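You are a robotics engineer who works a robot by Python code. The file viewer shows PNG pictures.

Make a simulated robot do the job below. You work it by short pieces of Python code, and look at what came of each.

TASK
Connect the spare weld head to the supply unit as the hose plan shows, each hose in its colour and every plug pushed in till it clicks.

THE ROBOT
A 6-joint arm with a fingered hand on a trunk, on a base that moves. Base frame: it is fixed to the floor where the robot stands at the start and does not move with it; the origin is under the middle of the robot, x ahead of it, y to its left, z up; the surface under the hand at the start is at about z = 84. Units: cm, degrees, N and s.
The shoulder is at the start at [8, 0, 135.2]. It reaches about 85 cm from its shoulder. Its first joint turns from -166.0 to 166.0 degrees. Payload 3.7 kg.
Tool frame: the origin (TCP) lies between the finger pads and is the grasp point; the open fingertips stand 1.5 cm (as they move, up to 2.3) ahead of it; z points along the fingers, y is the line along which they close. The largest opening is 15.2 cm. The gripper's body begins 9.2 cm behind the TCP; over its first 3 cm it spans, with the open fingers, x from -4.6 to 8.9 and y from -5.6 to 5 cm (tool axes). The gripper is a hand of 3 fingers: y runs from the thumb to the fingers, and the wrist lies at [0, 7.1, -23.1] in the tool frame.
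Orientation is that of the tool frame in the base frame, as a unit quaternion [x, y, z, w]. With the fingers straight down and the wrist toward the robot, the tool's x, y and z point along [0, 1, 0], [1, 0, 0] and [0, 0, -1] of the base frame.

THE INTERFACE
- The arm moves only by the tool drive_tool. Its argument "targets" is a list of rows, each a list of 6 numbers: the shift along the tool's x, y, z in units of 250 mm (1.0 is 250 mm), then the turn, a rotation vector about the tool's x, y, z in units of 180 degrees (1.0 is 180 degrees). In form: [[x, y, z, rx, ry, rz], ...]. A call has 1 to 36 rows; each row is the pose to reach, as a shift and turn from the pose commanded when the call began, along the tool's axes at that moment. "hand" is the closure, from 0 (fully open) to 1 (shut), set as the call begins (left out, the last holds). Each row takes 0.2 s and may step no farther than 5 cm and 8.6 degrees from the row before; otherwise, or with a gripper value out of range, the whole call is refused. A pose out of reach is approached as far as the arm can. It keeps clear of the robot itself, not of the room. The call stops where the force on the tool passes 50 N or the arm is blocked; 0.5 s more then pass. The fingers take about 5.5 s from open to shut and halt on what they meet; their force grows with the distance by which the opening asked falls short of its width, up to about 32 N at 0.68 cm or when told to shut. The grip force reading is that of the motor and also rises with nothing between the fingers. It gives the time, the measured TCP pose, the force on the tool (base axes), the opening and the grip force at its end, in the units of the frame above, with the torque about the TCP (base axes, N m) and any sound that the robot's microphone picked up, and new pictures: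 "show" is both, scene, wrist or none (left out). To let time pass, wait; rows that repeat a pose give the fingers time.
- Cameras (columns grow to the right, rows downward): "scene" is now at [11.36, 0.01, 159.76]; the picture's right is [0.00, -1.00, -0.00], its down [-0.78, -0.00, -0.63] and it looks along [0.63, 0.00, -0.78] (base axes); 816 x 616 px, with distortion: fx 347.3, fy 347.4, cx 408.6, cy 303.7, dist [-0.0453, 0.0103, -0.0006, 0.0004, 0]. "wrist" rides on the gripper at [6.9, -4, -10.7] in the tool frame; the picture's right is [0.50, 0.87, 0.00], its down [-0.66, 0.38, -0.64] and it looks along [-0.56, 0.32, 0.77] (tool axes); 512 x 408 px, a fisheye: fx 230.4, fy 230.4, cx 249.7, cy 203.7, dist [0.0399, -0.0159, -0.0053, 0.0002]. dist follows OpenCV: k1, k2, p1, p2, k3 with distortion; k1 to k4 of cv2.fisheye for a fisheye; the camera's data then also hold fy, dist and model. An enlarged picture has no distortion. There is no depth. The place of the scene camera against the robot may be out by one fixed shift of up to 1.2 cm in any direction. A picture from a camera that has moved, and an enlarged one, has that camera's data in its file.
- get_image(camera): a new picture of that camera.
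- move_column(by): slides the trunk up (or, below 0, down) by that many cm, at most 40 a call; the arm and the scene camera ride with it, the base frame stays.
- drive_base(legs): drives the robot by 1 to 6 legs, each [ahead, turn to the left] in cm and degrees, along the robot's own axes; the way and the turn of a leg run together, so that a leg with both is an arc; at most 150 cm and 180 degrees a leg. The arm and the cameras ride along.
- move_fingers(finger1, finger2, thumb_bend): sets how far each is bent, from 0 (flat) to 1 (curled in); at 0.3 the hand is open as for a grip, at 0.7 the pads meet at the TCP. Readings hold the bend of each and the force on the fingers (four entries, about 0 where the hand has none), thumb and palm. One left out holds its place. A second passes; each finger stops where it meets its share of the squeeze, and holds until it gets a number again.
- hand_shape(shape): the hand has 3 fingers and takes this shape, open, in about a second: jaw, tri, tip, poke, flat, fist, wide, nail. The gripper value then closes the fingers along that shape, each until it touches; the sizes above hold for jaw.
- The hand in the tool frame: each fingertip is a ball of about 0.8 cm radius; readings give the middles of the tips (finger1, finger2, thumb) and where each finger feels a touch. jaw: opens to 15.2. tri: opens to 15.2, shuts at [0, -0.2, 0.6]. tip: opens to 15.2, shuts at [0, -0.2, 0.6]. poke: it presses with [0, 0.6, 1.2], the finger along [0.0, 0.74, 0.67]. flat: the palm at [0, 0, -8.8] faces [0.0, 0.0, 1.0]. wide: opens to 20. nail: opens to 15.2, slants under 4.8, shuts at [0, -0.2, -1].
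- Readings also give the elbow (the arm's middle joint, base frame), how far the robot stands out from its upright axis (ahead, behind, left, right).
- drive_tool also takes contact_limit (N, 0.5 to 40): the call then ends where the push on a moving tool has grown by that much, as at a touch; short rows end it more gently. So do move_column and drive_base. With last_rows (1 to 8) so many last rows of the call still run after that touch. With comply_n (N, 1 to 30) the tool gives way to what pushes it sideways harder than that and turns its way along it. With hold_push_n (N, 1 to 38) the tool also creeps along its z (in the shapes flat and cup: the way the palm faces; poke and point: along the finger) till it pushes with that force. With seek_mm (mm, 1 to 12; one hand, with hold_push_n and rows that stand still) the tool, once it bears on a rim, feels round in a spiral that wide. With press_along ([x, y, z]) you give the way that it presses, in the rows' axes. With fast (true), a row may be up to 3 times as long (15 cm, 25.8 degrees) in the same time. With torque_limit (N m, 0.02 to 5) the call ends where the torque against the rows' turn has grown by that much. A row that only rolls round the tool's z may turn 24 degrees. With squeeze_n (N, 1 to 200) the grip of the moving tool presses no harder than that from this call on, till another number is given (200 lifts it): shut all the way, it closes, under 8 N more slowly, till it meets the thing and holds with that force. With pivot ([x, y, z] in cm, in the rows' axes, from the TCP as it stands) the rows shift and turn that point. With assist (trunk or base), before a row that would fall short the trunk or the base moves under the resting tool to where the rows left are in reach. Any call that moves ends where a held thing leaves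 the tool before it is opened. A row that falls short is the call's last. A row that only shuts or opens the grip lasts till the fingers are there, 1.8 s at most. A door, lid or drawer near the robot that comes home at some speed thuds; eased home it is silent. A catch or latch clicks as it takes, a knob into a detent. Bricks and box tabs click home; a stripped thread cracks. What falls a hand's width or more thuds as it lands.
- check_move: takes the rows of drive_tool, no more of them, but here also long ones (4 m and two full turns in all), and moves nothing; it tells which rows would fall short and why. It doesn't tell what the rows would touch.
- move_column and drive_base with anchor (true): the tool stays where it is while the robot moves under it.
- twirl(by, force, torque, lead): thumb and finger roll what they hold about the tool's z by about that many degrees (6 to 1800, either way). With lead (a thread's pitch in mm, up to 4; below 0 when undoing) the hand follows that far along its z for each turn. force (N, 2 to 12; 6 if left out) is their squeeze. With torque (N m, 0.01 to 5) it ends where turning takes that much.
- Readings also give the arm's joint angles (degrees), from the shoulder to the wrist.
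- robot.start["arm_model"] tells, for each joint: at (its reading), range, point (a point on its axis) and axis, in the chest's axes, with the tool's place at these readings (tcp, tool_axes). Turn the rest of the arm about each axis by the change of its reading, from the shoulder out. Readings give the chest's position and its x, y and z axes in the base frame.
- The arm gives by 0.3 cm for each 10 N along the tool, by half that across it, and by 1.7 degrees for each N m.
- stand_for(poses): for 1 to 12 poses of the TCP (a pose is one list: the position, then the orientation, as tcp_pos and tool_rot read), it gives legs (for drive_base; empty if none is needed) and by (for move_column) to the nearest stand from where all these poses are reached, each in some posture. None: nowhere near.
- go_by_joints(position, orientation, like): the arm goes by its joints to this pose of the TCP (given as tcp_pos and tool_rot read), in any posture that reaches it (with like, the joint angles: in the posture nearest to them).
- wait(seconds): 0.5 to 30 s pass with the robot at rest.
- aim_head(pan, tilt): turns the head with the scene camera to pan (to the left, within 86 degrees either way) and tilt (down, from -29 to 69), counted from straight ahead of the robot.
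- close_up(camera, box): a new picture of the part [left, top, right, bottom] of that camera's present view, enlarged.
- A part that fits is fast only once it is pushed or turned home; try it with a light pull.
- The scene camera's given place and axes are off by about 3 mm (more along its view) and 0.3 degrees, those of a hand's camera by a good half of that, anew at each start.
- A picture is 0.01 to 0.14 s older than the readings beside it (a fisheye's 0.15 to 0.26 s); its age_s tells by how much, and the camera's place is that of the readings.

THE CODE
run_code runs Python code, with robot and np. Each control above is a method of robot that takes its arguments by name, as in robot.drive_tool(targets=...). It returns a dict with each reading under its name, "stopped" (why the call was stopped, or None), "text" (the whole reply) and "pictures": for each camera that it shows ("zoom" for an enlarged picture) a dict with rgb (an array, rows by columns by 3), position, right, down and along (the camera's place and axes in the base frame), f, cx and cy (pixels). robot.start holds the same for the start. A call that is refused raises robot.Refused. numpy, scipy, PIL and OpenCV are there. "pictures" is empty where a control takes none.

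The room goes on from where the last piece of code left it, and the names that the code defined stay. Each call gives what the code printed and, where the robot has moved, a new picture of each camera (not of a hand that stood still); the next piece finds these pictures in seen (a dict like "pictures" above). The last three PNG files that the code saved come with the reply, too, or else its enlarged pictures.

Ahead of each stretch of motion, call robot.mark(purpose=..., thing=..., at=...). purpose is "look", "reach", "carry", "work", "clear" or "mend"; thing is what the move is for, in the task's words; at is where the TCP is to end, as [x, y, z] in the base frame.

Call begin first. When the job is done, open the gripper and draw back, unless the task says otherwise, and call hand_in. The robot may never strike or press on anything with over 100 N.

Request:
begin()

```text
The code runs in /workdir/runs/start0.
time: 0.0
tcp_pos: [48.15, -35.72, 98.77]
tool_rot: [0.707, 0.707, 0.0, 0.0]
wrist_force: [-0.2, 0.3, 1.0]
ft_torque: [-0.01, 0.0, 0.02]
finger_gap: 15.19
gripper_force: 0.0
shape: jaw
bend: [0.3, 0.3, 0.3]
finger forces: [0.0, 0.0, 0.0, 0.0, 0.0, 0.1]
fingertips: [[7.29, 4.21, 0.65], [-7.33, 4.23, 0.6], [-0.03, -8.39, 0.54]]
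joint angles: [37.1, 72.3, 0.0, 11.4, -25.3, -115.2, -41.4]
elbow: [34.46, -19.83, 128.29]
trunk travel left (down, up): [-71.3, 12.7]
robot x, y, heading: [0.03, 0.22, 0.1]
stands out: [61.5, 26.8, 30.4, 44.2]
chest position: [-0.09, -0.06, 135.2]
chest axes: [[1.0, 0.0, 0.0], [0.0, 1.0, 0.0001], [0.0, -0.0001, 1.0]]
head pan, tilt: [0.2, 51.1]
at 0 s; pictures: scene, wrist
```

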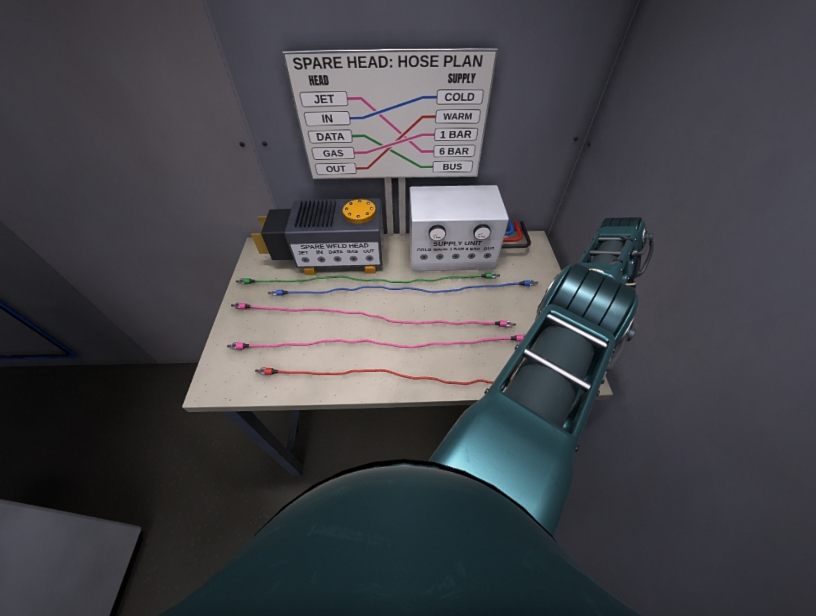

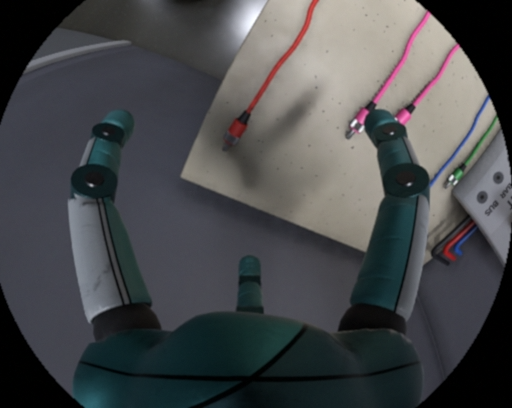

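```python
from PIL import Image
import json
print({k:(v if k not in('pictures',) else None) for k,v in robot.start.items()})
def sv(p,n): Image.fromarray(np.asarray(p['rgb']).astype(np.uint8)).save(n)
Z={}
for n,b in dict(plan=[275,40,505,190],head=[240,185,400,285],sup=[395,180,545,285]).items():
    r=robot.close_up(camera='scene',box=b); p=r['pictures']['zoom']; Z[n]=p; sv(p,n+'.png')
    print({k:v for k,v in p.items() if k!='rgb'},p['rgb'].shape)
```

```text
{'stopped': None, 'text': 'time: 0.0\ntcp_pos: [48.15, -35.72, 98.77]\ntool_rot: [0.707, 0.707, 0.0, 0.0]\nwrist_force: [-0.2, 0.3, 1.0]\nft_torque: [-0.01, 0.0, 0.02]\nfinger_gap: 15.19\ngripper_force: 0.0\nshape: jaw\nbend: [0.3, 0.3, 0.3]\nfinger forces: [0.0, 0.0, 0.0, 0.0, 0.0, 0.1]\nfingertips: [[7.29, 4.21, 0.65], [-7.33, 4.23, 0.6], [-0.03, -8.39, 0.54]]\njoint angles: [37.1, 72.3, 0.0, 11.4, -25.3, -115.2, -41.4]\nelbow: [34.46, -19.83, 128.29]\ntrunk travel left (down, up): [-71.3, 12.7]\nrobot x, y, heading: [0.03, 0.22, 0.1]\nstands out: [61.5, 26.8, 30.4, 44.2]\nchest position: [-0.09, -0.06, 135.2]\nchest axes: [[1.0, 0.0, 0.0], [0.0, 1.0, 0.0001], [0.0, -0.0001, 1.0]]\nhead pan, tilt: [0.2, 51.1]', 'time': 0.0, 'tcp_pos': [48.15, -35.72, 98.77], 'tool_rot': [0.707, 0.707, 0.0, 0.0], 'wrist_force': [-0.2, 0.3, 1.0], 'ft_torque': [-0.01, 0.0, 0.02], 'finger_gap': 15.19, 'gripper_force': 0.0, 'shape': 'jaw', 'bend': [0.3, 0.3, 0.3], 'finger forces': [0.0, 0.0, 0.0, 0.0, 0.0, 0.1], 'fingertips': [[7.29, 4.21, 0.65], [-7.33, 4.23, 0.6], [-0.03, -8.39, 0.54]], 'joint angles': [37.1, 72.3, 0.0, 11.4, -25.3, -115.2, -41.4], 'elbow': [34.46, -19.83, 128.29], 'trunk travel left (down, up)': [-71.3, 12.7], 'robot x, y, heading': [0.03, 0.22, 0.1], 'stands out': [61.5, 26.8, 30.4, 44.2], 'chest position': [-0.09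, -0.06, 135.2], 'chest axes': [[1.0, 0.0, 0.0], [0.0, 1.0, 0.0001], [0.0, -0.0001, 1.0]], 'head pan, tilt': [0.2, 51.1], 'pictures': None, 'arm_model': {'at': [37.06, 72.26, 0.0, 11.41, -25.34, -115.17, -41.44], 'range': [[-164.0, 164.0], [-66.0, 124.0], [0.0, 0.0], [2.0, 147.0], [-164.0, 164.0], [-115.0, 55.0], [-172.0, 172.0]], 'point': [[7.99, 0.02, 9.83], [7.99, 0.02, 0.01], [15.78, -5.86, -3.11], [34.79, -20.22, -7.05], [41.12, -25.0, -11.46], [55.24, -35.66, -13.42], [50.74, -35.66, -18.78]], 'axis': [[0.0, -0.0001, -1.0], [-0.6026, -0.798, 0.0001], [0.0, 0.0, 0.0], [-0.6026, -0.798, 0.0001], [0.7932, -0.5989, -0.1102], [-0.5069, -0.7496, 0.4255], [-0.6427, -0.0002, -0.7661]], 'slides': [False, False, False, False, False, False, False], 'tcp': [48.17, -35.66, -36.48], 'tool_axes': [[0.0, 1.0, -0.0002], [1.0, 0.0, 0.0001], [0.0001, -0.0002, -1.0]]}}
{'position': array([1.1360e+01, 1.0000e-02, 1.5976e+02]), 'right': array([ 3.8e-03, -1.0e+00, -1.0e-04]), 'down': array([-0.7785, -0.0029, -0.6276]), 'along': array([ 0.6276,  0.0025, -0.7785]), 'f': 1199.1, 'cx': 474.9, 'cy': 971.0, 'age_s': 0.108} (612, 816, 3)
{'position': array([1.1360e+01, 1.0000e-02, 1.5976e+02]), 'right': array([ 3.8e-03, -1.0e+00, -1.0e-04]), 'down': array([-0.7785, -0.0029, -0.6276]), 'along': array([ 0.6276,  0.0025, -0.7785]), 'f': 1742.6, 'cx': 859.2, 'cy': 654.7, 'age_s': 0.108} (612, 816, 3)
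{'position': array([1.1360e+01, 1.0000e-02, 1.5976e+02]), 'right': array([ 3.8e-03, -1.0e+00, -1.0e-04]), 'down': array([-0.7785, -0.0029, -0.6276]), 'along': array([ 0.6276,  0.0025, -0.7785]), 'f': 1869.8, 'cx': 73.4, 'cy': 692.7, 'age_s': 0.108} (612, 816, 3)
at 0 s; pictures: plan.png, head.png, sup.png
```

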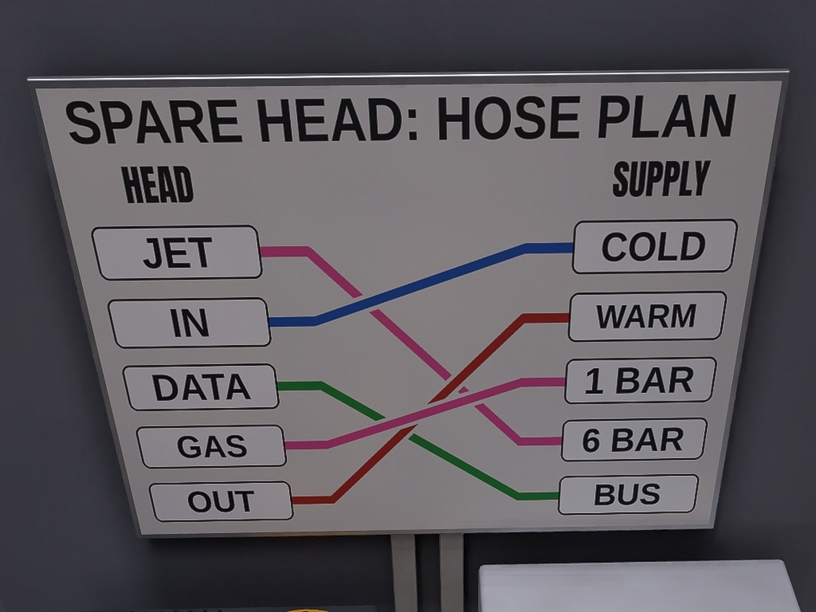

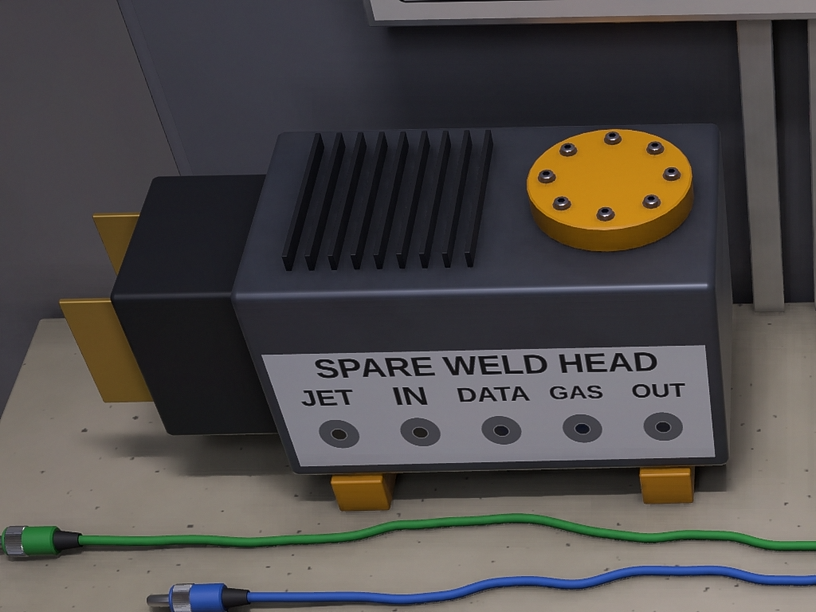

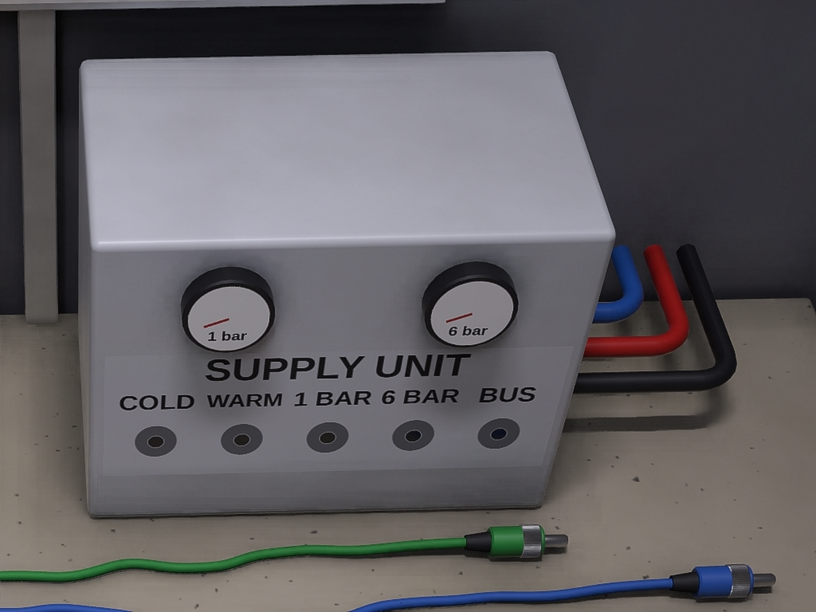

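```python
for n,b in dict(pl=[215,265,365,390],pr=[425,255,575,395],tab=[175,180,620,420]).items():
    r=robot.close_up(camera='scene',box=b); p=r['pictures']['zoom']; Z[n]=p; sv(p,n+'.png')
    print({k:v for k,v in p.items() if k!='rgb'},p['rgb'].shape)
print({k:v for k,v in robot.start['pictures']['wrist'].items() if k!='rgb'})
print({k:v for k,v in robot.start['pictures']['scene'].items() if k!='rgb'})
```

```text
{'position': array([1.1360e+01, 1.0000e-02, 1.5976e+02]), 'right': array([ 3.8e-03, -1.0e+00, -1.0e-04]), 'down': array([-0.7785, -0.0029, -0.6276]), 'along': array([ 0.6276,  0.0025, -0.7785]), 'f': 1674.4, 'cx': 987.8, 'cy': 188.6, 'age_s': 0.108} (612, 816, 3)
{'position': array([1.1360e+01, 1.0000e-02, 1.5976e+02]), 'right': array([ 3.8e-03, -1.0e+00, -1.0e-04]), 'down': array([-0.7785, -0.0029, -0.6276]), 'along': array([ 0.6276,  0.0025, -0.7785]), 'f': 1499.8, 'cx': 8.6, 'cy': 212.3, 'age_s': 0.108} (612, 816, 3)
{'position': array([1.1360e+01, 1.0000e-02, 1.5976e+02]), 'right': array([ 3.8e-03, -1.0e+00, -1.0e-04]), 'down': array([-0.7785, -0.0029, -0.6276]), 'along': array([ 0.6276,  0.0025, -0.7785]), 'f': 622.7, 'cx': 429.2, 'cy': 312.5, 'age_s': 0.108} (612, 816, 3)
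{'position': array([ 44.3 , -28.79, 109.42]), 'right': array([0.8656, 0.5007, 0.    ]), 'down': array([ 0.3829, -0.6619,  0.6444]), 'along': array([ 0.3228, -0.5578, -0.7646]), 'f': 230.4, 'cx': 249.7, 'cy': 203.7, 'fy': 230.4, 'dist': array([ 0.0399, -0.0159, -0.0053,  0.0002]), 'model': 'fisheye', 'age_s': 0.18}
{'position': array([1.1360e+01, 1.0000e-02, 1.5976e+02]), 'right': array([ 3.8e-03, -1.0e+00, -1.0e-04]), 'down': array([-0.7785, -0.0029, -0.6276]), 'along': array([ 0.6276,  0.0025, -0.7785]), 'f': 347.3, 'cx': 408.6, 'cy': 303.7, 'fy': 347.4, 'dist': array([-0.0453,  0.0103, -0.0006,  0.0004,  0.    ]), 'model': 'radial', 'age_s': 0.108}
at 0 s; pictures: pl.png, pr.png, tab.png
```

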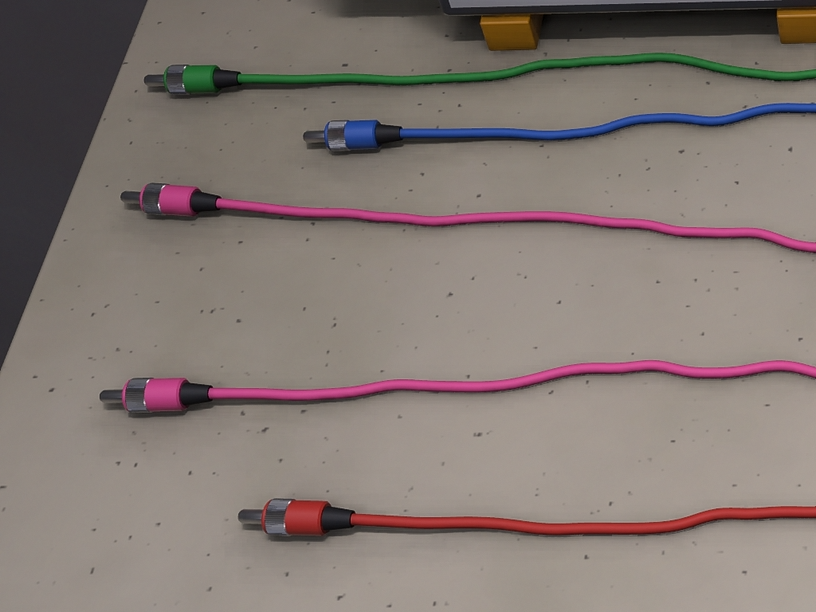

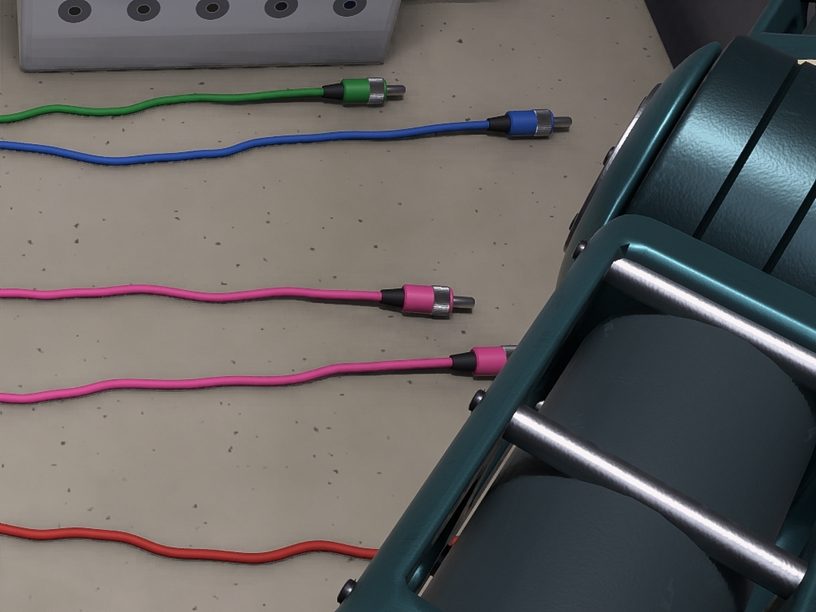

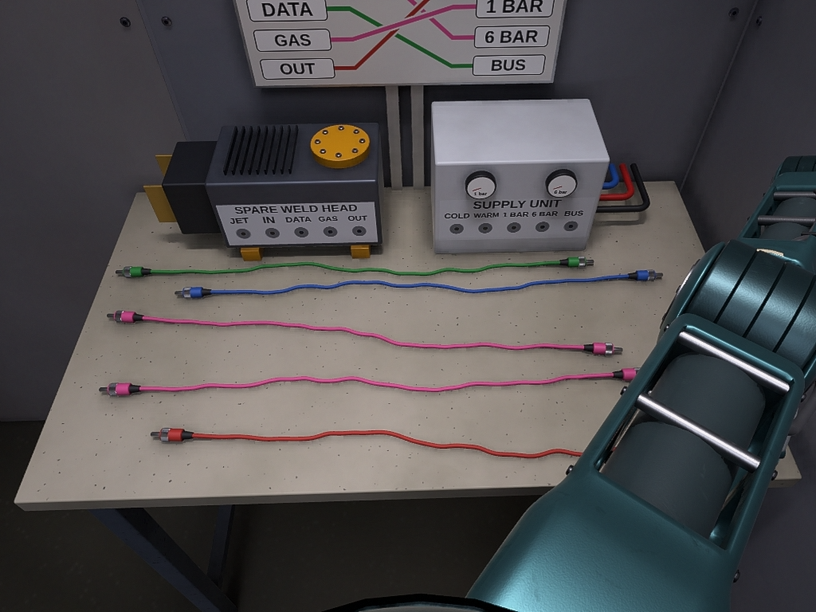

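```python
import cv2
from scipy.spatial.transform import Rotation as Rot
from scipy.optimize import least_squares
np.set_printoptions(precision=3,suppress=True,linewidth=150)
def ray(p,u,v):
    fy=p.get('fy',p['f'])
    K=np.array([[p['f'],0,p['cx']],[0,fy,p['cy']],[0,0,1.]])
    pt=np.array([[[u,v]]],float)
    m=p.get('model')
    if m=='fisheye': x,y=cv2.fisheye.undistortPoints(pt,K,np.array(p['dist'],float).reshape(4,1))[0,0]
    elif m=='radial': x,y=cv2.undistortPoints(pt,K,np.array(p['dist'],float))[0,0]
    else: x,y=(u-p['cx'])/p['f'],(v-p['cy'])/fy
    d=x*np.array(p['right'])+y*np.array(p['down'])+np.array(p['along'])
    return np.array(p['position'],float),d/np.linalg.norm(d)
def onz(p,u,v,z):
    o,d=ray(p,u,v); return o+d*(z-o[2])/d[2]
def onplane(p,u,v,P,n):
    o,d=ray(p,u,v); return o+d*((np.array(P)-o)@n)/(d@n)
def proj(p,X):
    X=np.array(X,float)-np.array(p['position'])
    c=np.array([X@p['right'],X@p['down'],X@p['along']])
    m=p.get('model'); fy=p.get('fy',p['f'])
    if m=='fisheye':
        r=np.hypot(c[0],c[1]); th=np.arctan2(r,c[2]); k=p['dist']
        td=th*(1+k[0]*th**2+k[1]*th**4+k[2]*th**6+k[3]*th**8)
        x,y=c[0]/r*td,c[1]/r*td
    else:
        x,y=c[0]/c[2],c[1]/c[2]
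        if m=='radial':
            k1,k2,p1,p2,k3=p['dist']; r2=x*x+y*y; s=1+k1*r2+k2*r2*r2+k3*r2**3
            x,y=x*s+2*p1*x*y+p2*(r2+2*x*x),y*s+p1*(r2+2*y*y)+2*p2*x*y
    return np.array([p['f']*x+p['cx'],fy*y+p['cy']])
def tri(rs):
    A=np.zeros((3,3));b=np.zeros(3)
    for o,d in rs:
        M=np.eye(3)-np.outer(d,d);A+=M;b+=M@o
    X=np.linalg.solve(A,b)
    return X,[float(np.linalg.norm(np.cross(X-o,d))) for o,d in rs]
def zoom(cam,box,name=None):
    p=robot.close_up(camera=cam,box=[int(round(b)) for b in box])['pictures']['zoom']
    if name: sv(p,name+'.png'); Z[name]=p
    return p
t=Z['tab']
for n,uv in dict(FL=(15,502),BL=(137,193),BR=(675,181),FR=(801,476)).items(): print(n,onz(t,*uv,84))
s=Z['sup']
print('sup bottom',onz(s,90,517,84),onz(s,541,507,84))
h=Z['head']
print('feet',onz(h,340,510,84),onz(h,386,509,84),onz(h,643,503,84),onz(h,693,502,84))
p=Z['pl']
for n,a,b in [('g',(145,80),(240,78)),('b',(304,137),(402,133)),('p1',(121,197),(221,203)),('p2',(100,397),(213,393)),('r',(238,517),(354,519))]:
    A=onz(p,*a,84.9);B=onz(p,*b,84.9);print(n,A,B,np.linalg.norm(A-B))
p=Z['pr']
for n,a,b in [('g',(405,92),(323,92)),('b',(571,123),(487,125)),('p1',(474,303),(381,297))]:
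    A=onz(p,*a,84.9);B=onz(p,*b,84.9);print(n,A,B,np.linalg.norm(A-B))
zoom('scene',[235,345,303,396],'z1')
zoom('wrist',[195,90,281,160],'z2')
zoom('wrist',[415,130,512,230],'z3')
```

```text
FL [41.694 52.119 84.   ]
BL [100.614  54.388  84.   ]
BR [104.418 -45.917  84.   ]
FR [ 45.529 -47.802  84.   ]
sup bottom [85.147 -0.633 84.   ] [ 86.028 -26.149  84.   ]
feet [83.444 31.372 84.   ] [83.537 28.633 84.   ] [84.09  13.283 84.   ] [84.184 10.285 84.   ]
g [79.973 51.358 84.9  ] [80.159 45.647 84.9  ] 5.713804076634393
b [75.463 40.538 84.9  ] [75.795 34.835 84.9  ] 5.712211240038159
p1 [70.908 49.83  84.9  ] [70.492 43.982 84.9  ] 5.862791848248914
p2 [57.566 46.536 84.9  ] [57.831 40.71  84.9  ] 5.83263249007912
r [50.653 37.354 84.9  ] [50.565 31.574 84.9  ] 5.780001528132618
g [ 82.402 -26.88   84.9  ] [ 82.381 -21.26   84.9  ] 5.620546228962482
b [ 79.575 -37.594  84.9  ] [ 79.372 -31.902  84.9  ] 5.695905281055619
p1 [ 64.694 -28.228  84.9  ] [ 65.123 -22.611  84.9  ] 5.633014006539548
at 0 s; pictures: z1.png, z2.png, z3.png
```

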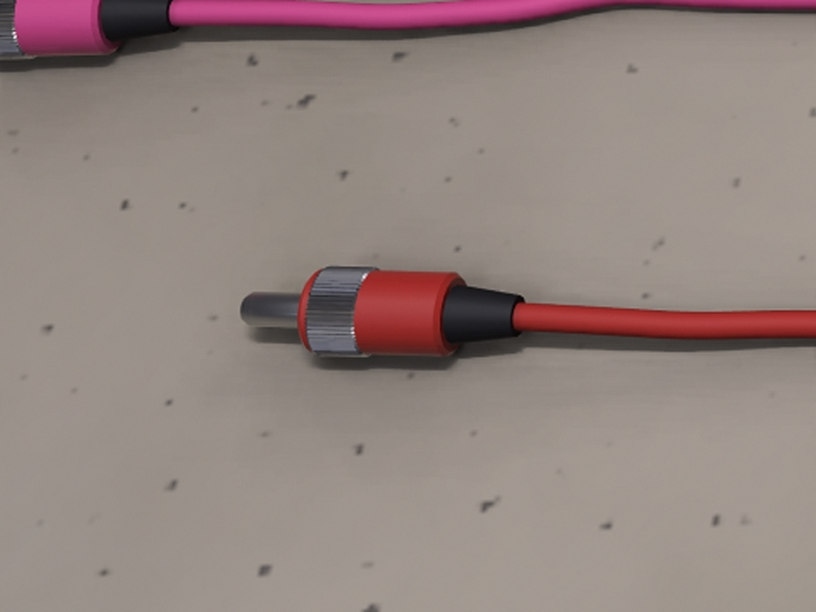

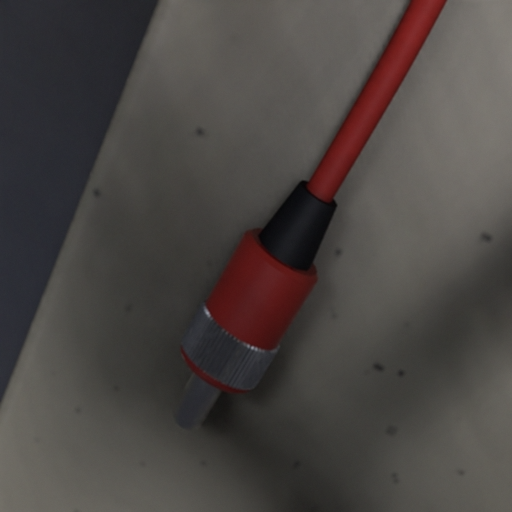

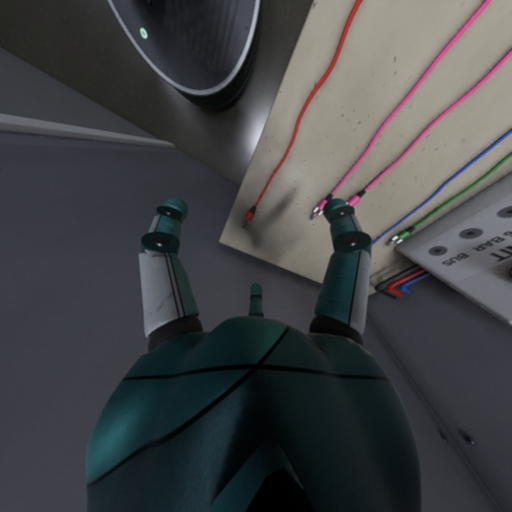

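```python
st=robot.start
def TR(r): return np.array(r['tcp_pos'],float),Rot.from_quat(r['tool_rot']).as_matrix()
def intool(p,r):
    P,R=TR(r); q=dict(p)
    q['position']=R.T@(p['position']-P)
    for k in('right','down','along'): q[k]=R.T@p[k]
    return q
w=robot.get_image(camera='wrist')['pictures']['wrist']; W0=w
wt=intool(w,st); print(wt['position'],wt['right'],wt['down'],wt['along'])
for f in st['fingertips']: print(proj(wt,f))
a=zoom('wrist',[55,95,175,215],'z1');print({k:v for k,v in a.items() if k!='rgb'})
b=zoom('wrist',[340,95,450,205],'z2');print({k:v for k,v in b.items() if k!='rgb'})
Image.fromarray(w['rgb']).resize((1536,1224),Image.LANCZOS).save('z3.png')
```

```text
[  6.93  -3.85 -10.65] [0.501 0.866 0.   ] [-0.662  0.383 -0.644] [-0.558  0.323  0.765]
[379.043 123.571]
[247.983 265.848]
[115.76  125.259]
{'position': array([ 44.3 , -28.79, 109.42]), 'right': array([0.866, 0.501, 0.   ]), 'down': array([ 0.383, -0.662,  0.644]), 'along': array([ 0.323, -0.558, -0.765]), 'f': 579.0, 'cx': 705.7, 'cy': 434.6, 'age_s': 0.18}
{'position': array([ 44.3 , -28.79, 109.42]), 'right': array([0.866, 0.501, 0.   ]), 'down': array([ 0.383, -0.662,  0.644]), 'along': array([ 0.323, -0.558, -0.765]), 'f': 586.7, 'cx': -241.1, 'cy': 458.0, 'age_s': 0.18}
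at 0 s; pictures: z1.png, z2.png, z3.png
```

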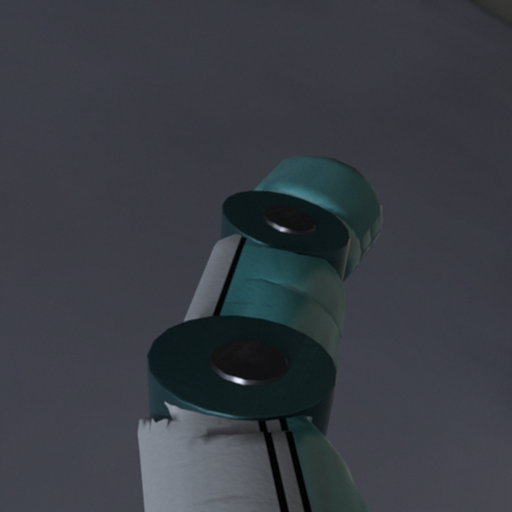

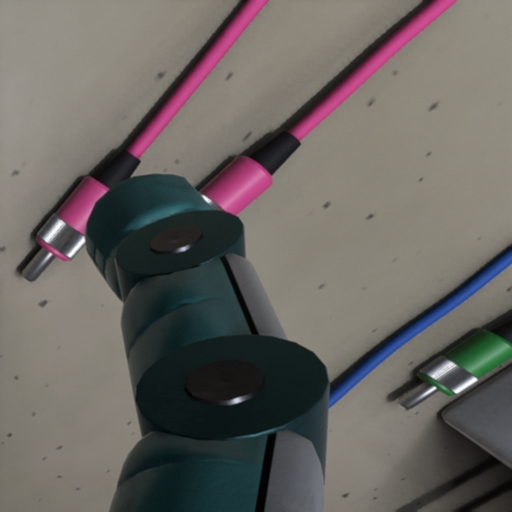

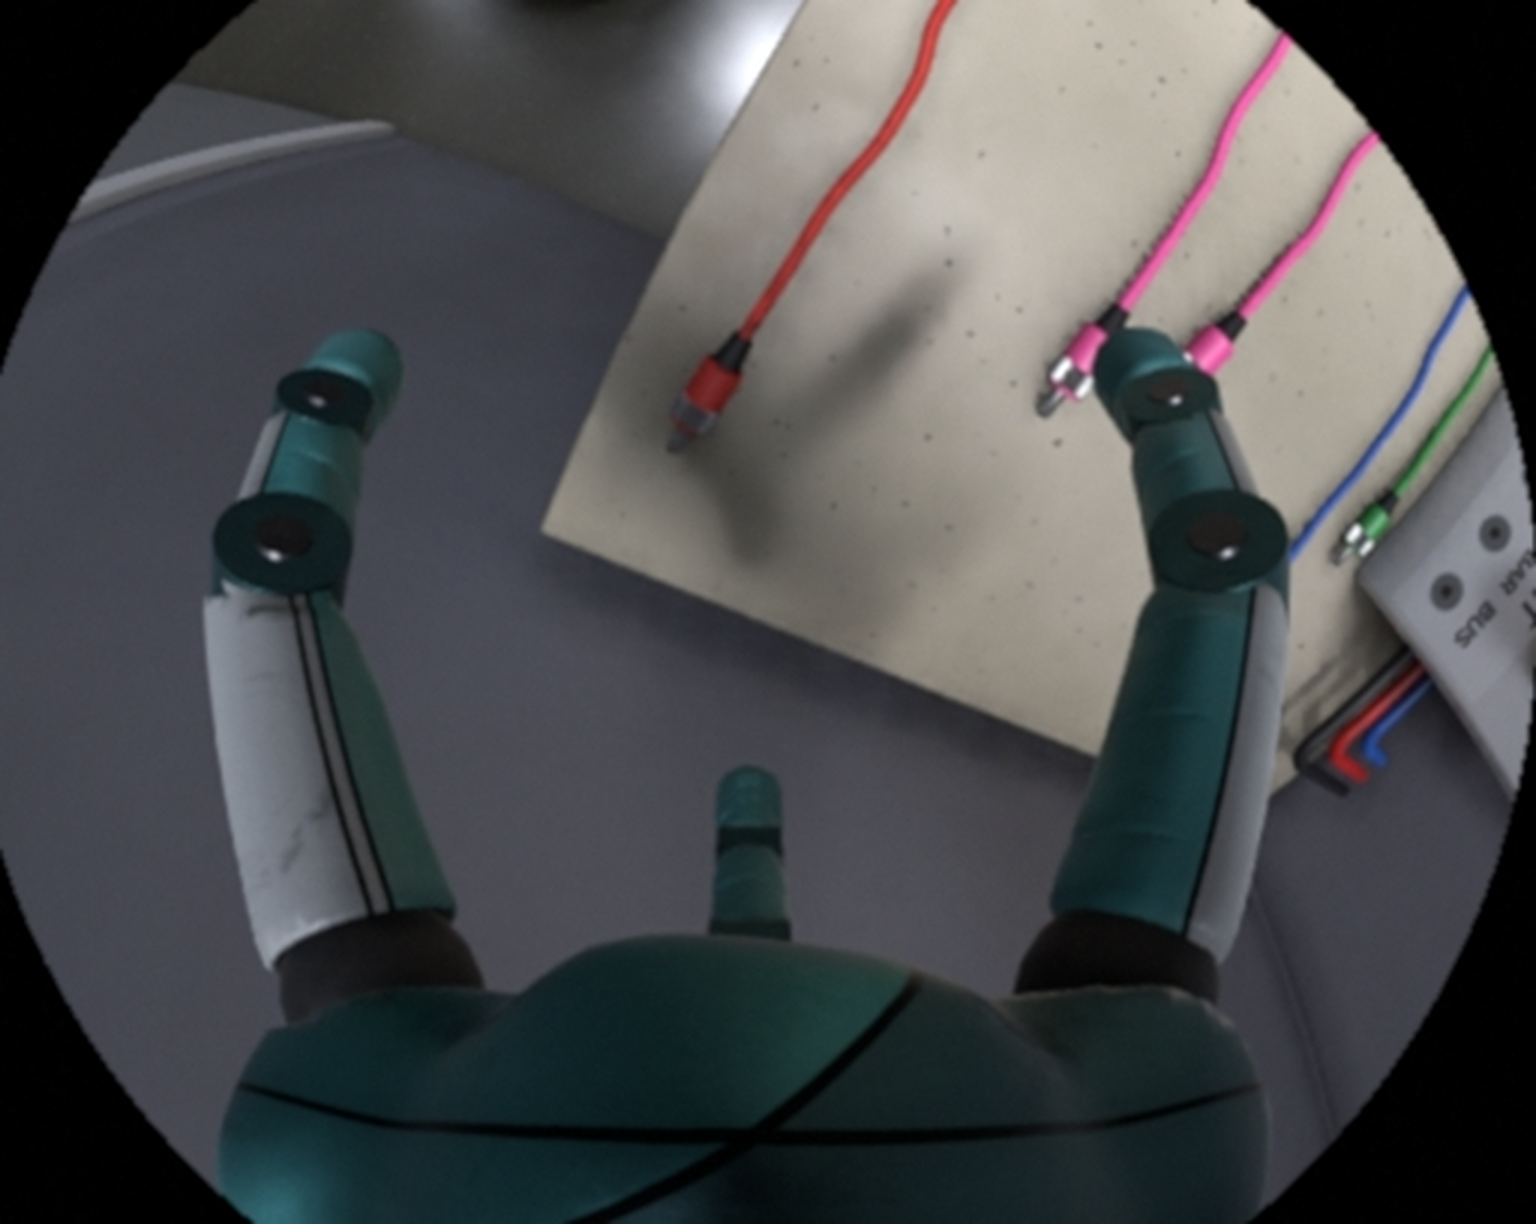

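```python
nx=np.array([1.,0,0])
for n,uv,off in [('pip',(283,540),1.0),('dip',(322,397),0.85),('base',(380,1000),0),('tipend',(368,332),0),('pipL',(214,540),1.0),('pipR',(352,542),1.0),('dipL',(277,392),.85),('dipR',(369,402),.85)]:
    print(n,onplane(wt,uv[0]/3-.33,uv[1]/3-.33,[off,0,0],nx))
# rectify both views to table plane
def rect(p,x0,x1,y0,y1,z,res):
    xs=np.arange(x1,x0,-res); ys=np.arange(y1,y0,-res)
    X,Y=np.meshgrid(xs,ys,indexing='ij')
    uv=projN(p,np.stack([X,Y,np.full_like(X,z)],-1))
    return cv2.remap(p['rgb'],uv[...,0].astype('f4'),uv[...,1].astype('f4'),cv2.INTER_CUBIC)
def projN(p,X):
    X=np.array(X,float)-np.array(p['position'])
    c0,c1,c2=X@p['right'],X@p['down'],X@p['along']
    m=p.get('model'); fy=p.get('fy',p['f'])
    if m=='fisheye':
        r=np.hypot(c0,c1)+1e-12; th=np.arctan2(r,c2); k=p['dist']
        td=th*(1+k[0]*th**2+k[1]*th**4+k[2]*th**6+k[3]*th**8); x,y=c0/r*td,c1/r*td
    else:
        x,y=c0/c2,c1/c2
        if m=='radial':
            k1,k2,p1,p2,k3=p['dist']; r2=x*x+y*y; s=1+k1*r2+k2*r2*r2+k3*r2**3
            x,y=x*s+2*p1*x*y+p2*(r2+2*x*x),y*s+p1*(r2+2*y*y)+2*p2*x*y
    return np.stack([p['f']*x+p['cx'],fy*y+p['cy']],-1)
a=zoom('wrist',[260,0,420,150]); Z['w0a']=a
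b=zoom('scene',[430,300,550,400]); Z['s0a']=b
A=rect(a,45,75,-35,-5,84,.05);B=rect(b,45,75,-35,-5,84,.05)
Image.fromarray(np.hstack([A,B])).save('z1.png')
# keep start pictures of sockets and plugs
for n,box in dict(hs=[295,240,385,280],ss=[410,240,500,280]).items(): zoom('scene',box,n)
```

```text
pip [ 1.    -6.618 -4.92 ]
dip [ 0.85  -7.843 -1.709]
base [ 0.    -3.765 -9.008]
tipend [ 0.    -8.954  2.409]
pipL [ 1.    -7.32  -5.375]
pipR [ 1.    -5.89  -4.478]
dipL [ 0.85  -8.473 -2.065]
dipR [ 0.85  -7.185 -1.313]
at 0 s; pictures: z1.png, hs.png, ss.png
```

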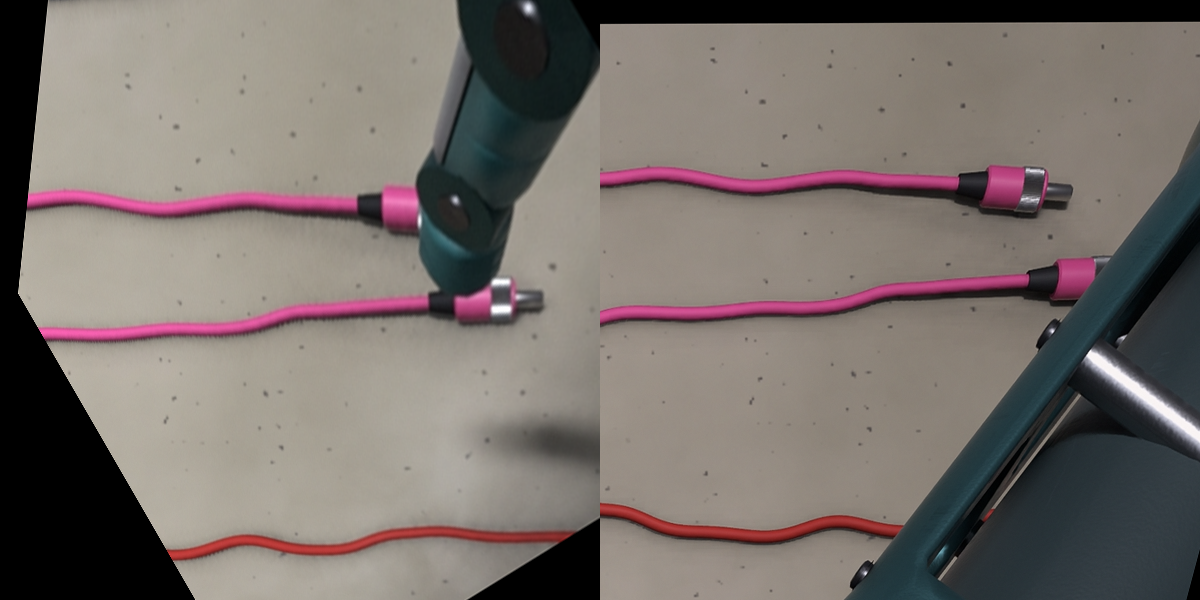

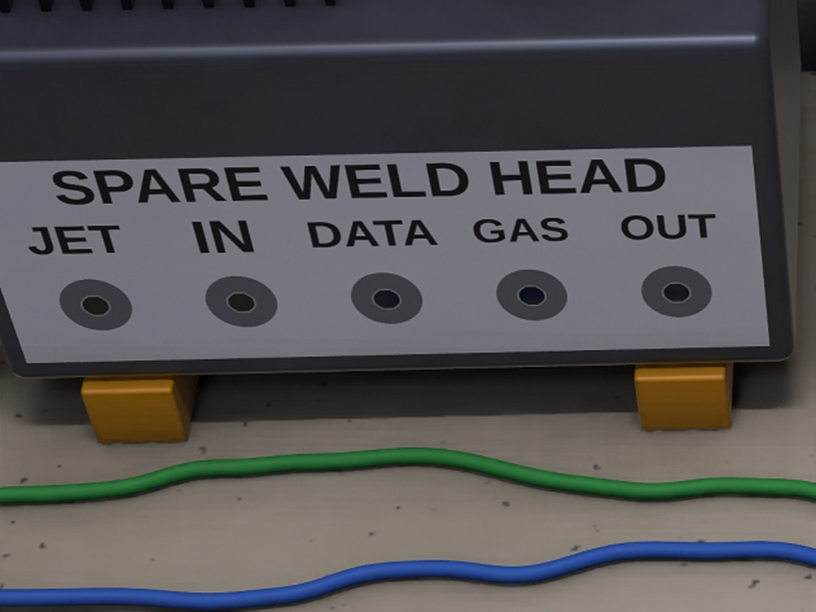

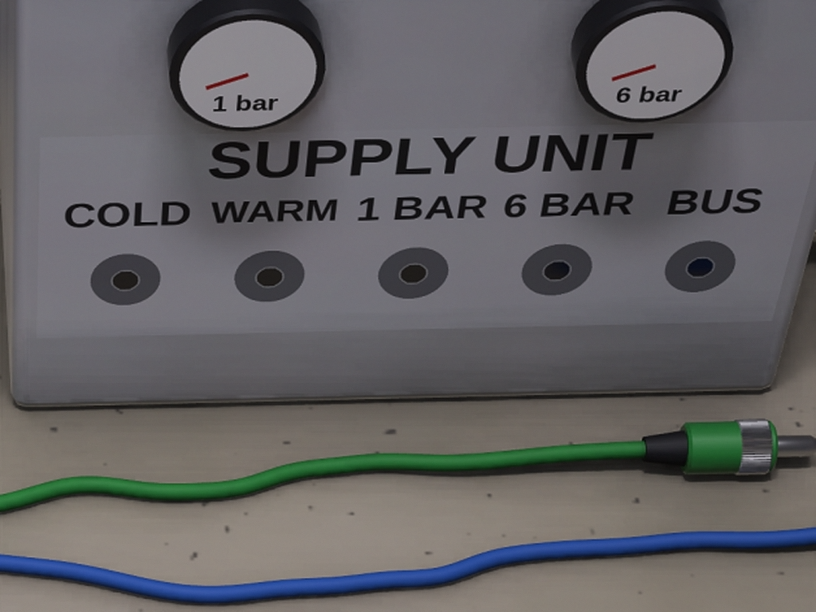

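```python
AM=st['arm_model']
AT=np.array(AM['at']);RG=np.array(AM['range']);PT=np.array(AM['point']);AX=np.array(AM['axis'])
def fk(q,full=False):
    R=np.eye(3);t=np.zeros(3);pts=[]
    for i in range(7):
        pts.append(R@PT[i]+t)
        if i==2: continue
        Ri=Rot.from_rotvec(AX[i]/np.linalg.norm(AX[i])*np.radians(q[i]-AT[i])).as_matrix()
        t=R@(PT[i]-Ri@PT[i])+t;R=R@Ri
    P=R@np.array(AM['tcp'])+t;RR=R@np.array(AM['tool_axes']).T
    return (P,RR,pts) if full else (P,RR)
IDX=[0,1,3,4,5,6]
def ik(P,R,chest,q0):
    def f(x):
        q=np.zeros(7);q[IDX]=x;p,r=fk(q)
        return np.r_[p+chest-P,20*Rot.from_matrix(r@R.T).as_rotvec()]
    lo,hi=RG[IDX,0]-.3,RG[IDX,1]+.3
    s=least_squares(f,np.clip(np.array(q0)[IDX],lo+.01,hi-.01),bounds=(lo,hi))
    q=np.zeros(7);q[IDX]=s.x;return q,np.linalg.norm(s.fun)
off=np.array([-1.1,-.6,0])
yaw=np.radians(2.1);nrm=np.array([np.cos(yaw),np.sin(yaw),0])
SS=dict(COLD=(125.5,279.5),WARM=(269.5,276.5),B1=(413,273),B6=(556.5,270),BUS=(700,267))
HS=dict(JET=(95.5,305),IN=(241,302),DATA=(386.5,298.5),GAS=(531.5,295.5),OUT=(676.5,292))
S0={}
for k,uv in SS.items(): S0[k]=onplane(Z['ss'],*uv,[85.05,-.63,84],nrm)+off
for k,uv in HS.items(): S0[k]=onplane(Z['hs'],*uv,[83.5,28.6,84],nrm)+off
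for k in S0: print(k,S0[k])
print('sup top',onplane(Z['sup'],92,245,[85.05,-.63,84],nrm)+off,onplane(Z['sup'],614,235,[85.05,-.63,84],nrm)+off)
print('head top',onplane(Z['head'],234,295,[83.5,28.6,84],nrm)+off,onplane(Z['head'],718,285,[83.5,28.6,84],nrm)+off)
def TB(yawd,phi):
    a=np.array([np.cos(np.radians(yawd)),np.sin(np.radians(yawd)),0]);up=np.array([0,0,1.]);l=np.cross(up,a);ph=np.radians(phi)
    return np.c_[l,a*np.cos(ph)+up*np.sin(ph),a*np.sin(ph)-up*np.cos(ph)]
poses=dict(gL=([79,47.3,85],90),bL=([74.5,36.5,85],93),pL=([69.6,45.6,85],86),p2L=([56.6,42.4,85],92),rL=([49.5,33.2,85],89),gR=([81.3,-24,85],-90),bR=([78.4,-34.7,85],-88),pR=([63.9,-25.3,85],-94),rR=([48,-36,85],-90),JET=(S0['JET']-[2.2,0,0],2),OUT=(S0['OUT']-[2.2,0,0],2),BUS=(S0['BUS']-[2.2,0,0],2),mid=([70,0,95],0))
for ch in ([20,0,125],[24,0,122],[24,0,116],[28,0,120]):
    print(ch)
    for k,(P,y) in poses.items():
        R=TB(y,28);q,e=ik(np.array(P)-R@[0,1,1.15],R,np.array(ch),[0,60,0,60,0,-60,-y*.9]);print('  ',k,q.round(0),round(e,2))
```

```text
COLD [84.079 -4.737 89.818]
WARM [84.249 -9.374 89.805]
B1 [ 84.418 -14.003  89.814]
B6 [ 84.588 -18.642  89.802]
BUS [ 84.759 -23.291  89.789]
JET [82.349 29.382 90.251]
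IN [82.518 24.777 90.237]
DATA [82.688 20.159 90.244]
GAS [82.856 15.551 90.23 ]
OUT [83.026 10.931 90.238]
sup top [ 83.949  -1.201 102.891] [ 84.881 -26.632 102.842]
head top [ 82.235  32.508 100.408] [ 83.164   7.151 100.389]
[20, 0, 125]
   gL [-39.  69.   0.  13. -10. -81. -47.] 4.59
   bL [ -33.   54.    0.   48.  -11. -107.  -63.] 0.0
   pL [ -44.   58.    0.   39.   -8. -105.  -44.] 0.0
   p2L [ -50.   30.    0.   86.   -7. -115.  -47.] 4.95
   rL [ -49.    2.    0.  123.   -6. -115.  -43.] 7.55
   gR [  19.   55.    0.   45.   12. -104.   74.] 0.0
   bR [ 30.  61.   0.  32.  10. -99.  59.] 0.0
   pR [  26.   19.    0.  104.   10. -115.   75.] 5.43
   rR [  54.    4.    0.  120.    5. -115.   39.] 7.52
   JET [ -33.   61.    0.   42.    7. -115.   34.] 2.5
   OUT [ -14.   30.    0.   91.    2. -115.   13.] 8.13
   BUS [  26.   60.    0.   41.   -6. -115.  -32.] 2.91
   mid [   0.    1.    0.  135.    0. -115.   -0.] 12.77
[24, 0, 122]
   gL [-41.  72.   0.  13.  -9. -89. -47.] 2.08
   bL [ -35.   50.    0.   60.  -11. -115.  -64.] 1.93
   pL [ -46.   54.    0.   52.   -8. -115.  -43.] 1.47
   p2L [ -54.   22.    0.  102.   -6. -115.  -43.] 7.62
   rL [ -55.   -4.    0.  133.   -5. -115.  -37.] 9.25
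   gR [  20.   48.    0.   64.   12. -115.   76.] 1.19
   bR [  32.   52.    0.   57.   11. -115.   61.] 0.58
   pR [  28.   10.    0.  119.    8. -115.   72.] 7.98
   rR [  60.   -1.    0.  129.    4. -115.   33.] 9.27
   JET [ -35.   74.    0.   20.    7. -115.   37.] 5.71
   OUT [ -15.   19.    0.  111.    2. -115.   15.] 10.79
   BUS [  28.   74.    0.   18.   -7. -115.  -34.] 6.25
   mid [   0.   -7.    0.  147.    0. -115.   -0.] 14.27
[24, 0, 116]
   gL [-41.  78.   0.  13.  -9. -96. -49.] 1.44
   bL [ -35.   66.    0.   37.  -11. -115.  -66.] 4.44
   pL [ -46.   70.    0.   31.   -8. -115.  -44.] 3.54
   p2L [ -53.   21.    0.  111.   -5. -115.  -44.] 10.74
   rL [ -54.   -6.    0.  141.   -4. -115.  -37.] 12.18
   gR [  19.   61.    0.   48.   12. -115.   79.] 3.97
   bR [  31.   65.    0.   41.   11. -115.   63.] 3.03
   pR [  27.    9.    0.  128.    6. -115.   72.] 11.19
   rR [  59.   -2.    0.  138.    3. -115.   33.] 12.2
   JET [ -35.   88.    0.    2.    7. -112.   36.] 5.84
   OUT [ -15.   19.    0.  118.    1. -115.   15.] 13.65
   BUS [  28.   87.    0.    2.   -7. -113.  -33.] 6.38
   mid [   0.   -3.    0.  147.    0. -115.   -0.] 17.31
[28, 0, 120]
   gL [ -44.   70.    0.   21.   -9. -100.  -47.] 0.0
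   bL [ -36.   44.    0.   71.   -9. -115.  -65.] 5.56
   pL [ -49.   61.    0.   39.   -8. -115.  -42.] 4.65
   p2L [ -58.   15.    0.  112.   -5. -115.  -38.] 9.3
   rL [ -61.   -9.    0.  140.   -4. -115.  -30.] 10.3
   gR [  20.   42.    0.   76.   10. -115.   79.] 5.04
   bR [  33.   52.    0.   57.   10. -115.   63.] 4.38
   pR [  30.    2.    0.  131.    7. -115.   68.] 9.53
   rR [  66.   -5.    0.  136.    3. -115.   26.] 10.37
   JET [ -40.   32.    0.   96.    5. -115.   44.] 10.15
   OUT [ -17.   10.    0.  125.    2. -115.   16.] 12.43
   BUS [  32.   28.    0.  101.   -4. -115.  -40.] 10.43
   mid [   0.   -9.    0.  147.    0. -115.   -0.] 15.66
at 0 s; pictures: none, as the robot has not moved
```

```python
def CF(yawd,phi,front):  # front = tool azimuth that points along the plug
    return TB(yawd,phi)@Rot.from_euler('z',90-front,degrees=True).as_matrix()
def best(P,R,ch):
    out=[]
    for q0 in ([0,60,0,60,0,-60,0],[0,60,0,60,0,-60,120],[0,60,0,60,0,-60,-120]):
        q,e=ik(P,R,np.array(ch),q0);out.append((round(e,2),abs(q[4]),tuple(q)))
        if e<.01 and q[5]<0: break
    out.sort();return np.array(out[0][2]),out[0][0]
for cx in (20,25):
  print('TB chest x',cx)
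  for k,(P,y) in poses.items():
    R=CF(y,32,90);print('  ',k,[z for z in range(112,149,3) if ik(np.array(P)-R@[0,1,1.15],R,np.array([cx,0,z]),[0,60,0,60,0,-60,-y*.9])[1]<.05])
for front,phi in ((210,28),(-30,28),(30,45),(-90,45)):
    print('front',front)
    for k,(P,y) in poses.items():
        R=CF(y,phi,front);q,e=best(np.array(P)-R@[0,0,1.15],R,[22,0,130]);print('  ',k,q.round(0),e)
```

```text
TB chest x 20
   gL []
   bL [121, 124, 127, 130, 133]
   pL [121, 124, 127, 130]
   p2L [133, 136, 139, 142, 145, 148]
   rL [139, 142, 145, 148]
   gR [118, 121, 124, 127, 130]
   bR [118, 121, 124, 127]
   pR [133, 136, 139, 142, 145, 148]
   rR [139, 142, 145, 148]
   JET [130, 133, 136, 139, 142]
   OUT [139, 142, 145, 148]
   BUS [133, 136, 139, 142]
   mid [148]
TB chest x 25
   gL [112]
   bL [127, 130, 133, 136, 139, 142]
   pL [127, 130, 133, 136, 139]
   p2L [136, 139, 142, 145, 148]
   rL [139, 142, 145, 148]
   gR [127, 130, 133, 136, 139]
   bR [124, 127, 130, 133, 136, 139]
   pR [136, 139, 142, 145, 148]
   rR [139, 142, 145, 148]
   JET [136, 139, 142, 145, 148]
   OUT [142, 145, 148]
   BUS [136, 139, 142, 145, 148]
   mid []
front 210
   gL [ -38.   48.    0.   38.   17.  -30. -172.] 0.41
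   bL [ -29.   27.    0.   78. -155.   52.   -0.] 0.0
   pL [ -44.   28.    0.   77.    1.  -46. -153.] 0.0
   p2L [ -53.   10.    0.  104.   -2.  -56. -150.] 0.0
   rL [ -55.   -9.    0.  127.   -7.  -60. -144.] 0.0
   gR [  10.   60.    0.   13.  -49. -102.  -30.] 1.78
   bR [ 21.  60.   0.  13. -54. -93. -37.] 1.46
   pR [  16.   19.    0.   89.  -63. -115.  -63.] 3.29
   rR [  42.    6.    0.  109.  -61. -103.  -84.] 0.0
   JET [-45.  38.   0.  70. -58. -94. -80.] 0.0
   OUT [ -25.   21.    0.  100.  -50.  -87. -101.] 0.0
   BUS [  25.   24.    0.   94.  -13.  -61. -138.] 0.0
   mid [ -13.    6.    0.  135.  -44.  -96. -121.] 0.0
front -30
   gL [-32.  61.   0.  14.  57. -78.  41.] 5.63
   bL [-24.  60.   0.  14.  53. -96.  36.] 0.49
   pL [-34.  51.   0.  33.  58. -89.  55.] 0.0
   p2L [ -40.   25.    0.   82.   60. -101.   75.] 0.0
   rL [ -36.    5.    0.  111.   62. -106.   83.] 0.0
   gR [  12.   30.    0.   74.  -38.  -58. -164.] 0.0
   bR [ 26.  30.   0.  73. 156.  49.  -1.] 0.0
   pR [  18.    3.    0.  112.  -34.  -66. -172.] 0.86
   rR [ 61.  -6.   0. 124.  12. -60. 139.] 0.0
   JET [-32.  25.   0.  93.  10. -61. 141.] 0.0
   OUT [ -7.  17.   0. 107.  32. -74. 121.] 0.0
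   BUS [ 38.  36.   0.  73.  57. -92.  82.] 0.0
   mid [ 14.   6.   0. 135.  44. -96. 121.] 0.0
front 30
   gL [-32.  61.   0.  13.  33. -84. -13.] 5.61
   bL [-23.  60.   0.  13.  30. -99. -25.] 0.49
   pL [-34.  50.   0.  34.  37. -99.  -5.] 0.0
   p2L [ -40.   24.    0.   82.   42. -115.   10.] 0.61
   rL [ -37.    0.    0.  113.   44. -115.   15.] 2.53
   gR [ 12.  30.   0.  74. -12. -65. 126.] 0.0
   bR [ 26.  30.   0.  73.  -1. -63. 108.] 0.0
   pR [ 20.   4.   0. 113.  -9. -78. 119.] 0.0
   rR [ 61.  -6.   0. 124.  20. -83.  79.] 0.0
   JET [-32.  25.   0.  93.  19. -83.  80.] 0.0
   OUT [ -7.  16.   0. 107.  32. -97.  63.] 0.0
   BUS [  38.   35.    0.   74.   42. -111.   21.] 0.0
   mid [  13.    4.    0.  136.   43. -115.   61.] 0.96
front -90
   gL [-28.  53.   0.  14.  97. -57.  64.] 2.51
   bL [-17.  35.   0.  48.  87. -75.  84.] 0.0
   pL [-32.  27.   0.  62.  85. -54.  92.] 0.0
   p2L [-37.   7.   0.  92.  78. -57. 104.] 0.0
   rL [-30. -13.   0. 113.  78. -61. 105.] 0.0
   gR [  2.  51.   0.  14. -86. -86. -65.] 0.17
   bR [ 15.  39.   0.  39. -88. -73. -79.] 0.0
   pR [  5.  10.   0.  88. -85. -89. -98.] 0.0
   rR [  38.  -12.    0.  112.  -76.  -54. -107.] 0.0
   JET [ -46.   18.    0.   88.  -68.  -48. -117.] 0.0
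   OUT [ -19.    2.    0.  109.  -35.  -32. -148.] 0.0
   BUS [ 38.  16.   0.  90.  66. -45. 118.] 0.0
   mid [  3. -16.   0. 138.   9. -36. 172.] 0.76
at 0 s; pictures: none, as the robot has not moved
```

```python
def brief(r):
    print('t',r['time'],'stop',r['stopped'],'P',r['tcp_pos'],'q',r['tool_rot'],'F',r['wrist_force'],'T',r['ft_torque'])
    print('  bend',r['bend'],'ff',r['finger forces'],'tips',r['fingertips'],'gap',r['finger_gap'],'gf',r['gripper_force'])
    print('  J',r['joint angles'],'chest',r['chest position'])
    known=set(st.keys())
    for k in r:
        if k not in known: print('  *',k,r[k])
robot.mark(purpose='reach',thing='green hose, left plug',at=[79,47,86])
r=robot.move_fingers(finger1=0.64,finger2=0.56,thumb_bend=1.0);print(r['text'])
w=robot.get_image(camera='wrist')['pictures']['wrist']
Image.fromarray(w['rgb']).resize((1536,1224),Image.LANCZOS).save('z3.png')
```

```text
time: 1.3
tcp_pos: [48.15, -35.72, 98.77]
tool_rot: [0.707, 0.707, 0.0, 0.0]
wrist_force: [0.2, 0.0, 0.3]
mean force: [-0.13, 0.04, -0.09]
ft_torque: [0.0, -0.01, 0.0]
finger_gap: 1.83
gripper_force: 0.0
shape: fingers
bend: [0.63, 0.55, 0.82]
finger forces: [0.0, 0.1, 0.1, 0.1, 0.0, 0.1]
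fingertips: [[1.79, 0.98, 0.7], [-3.06, 1.87, 0.66], [0.05, 1.67, -2.06]]
joint angles: [37.1, 72.3, 0.0, 11.4, -25.3, -115.2, -41.4]
elbow: [34.46, -19.83, 128.29]
trunk travel left (down, up): [-71.3, 12.7]
robot x, y, heading: [0.03, 0.22, 0.1]
stands out: [61.5, 26.8, 30.4, 42.6]
chest position: [-0.09, -0.06, 135.2]
chest axes: [[1.0, 0.0, -0.0001], [0.0, 1.0, 0.0001], [0.0001, -0.0001, 1.0]]
head pan, tilt: [0.2, 51.1]
at 1 s; pictures: scene, wrist, z3.png
```

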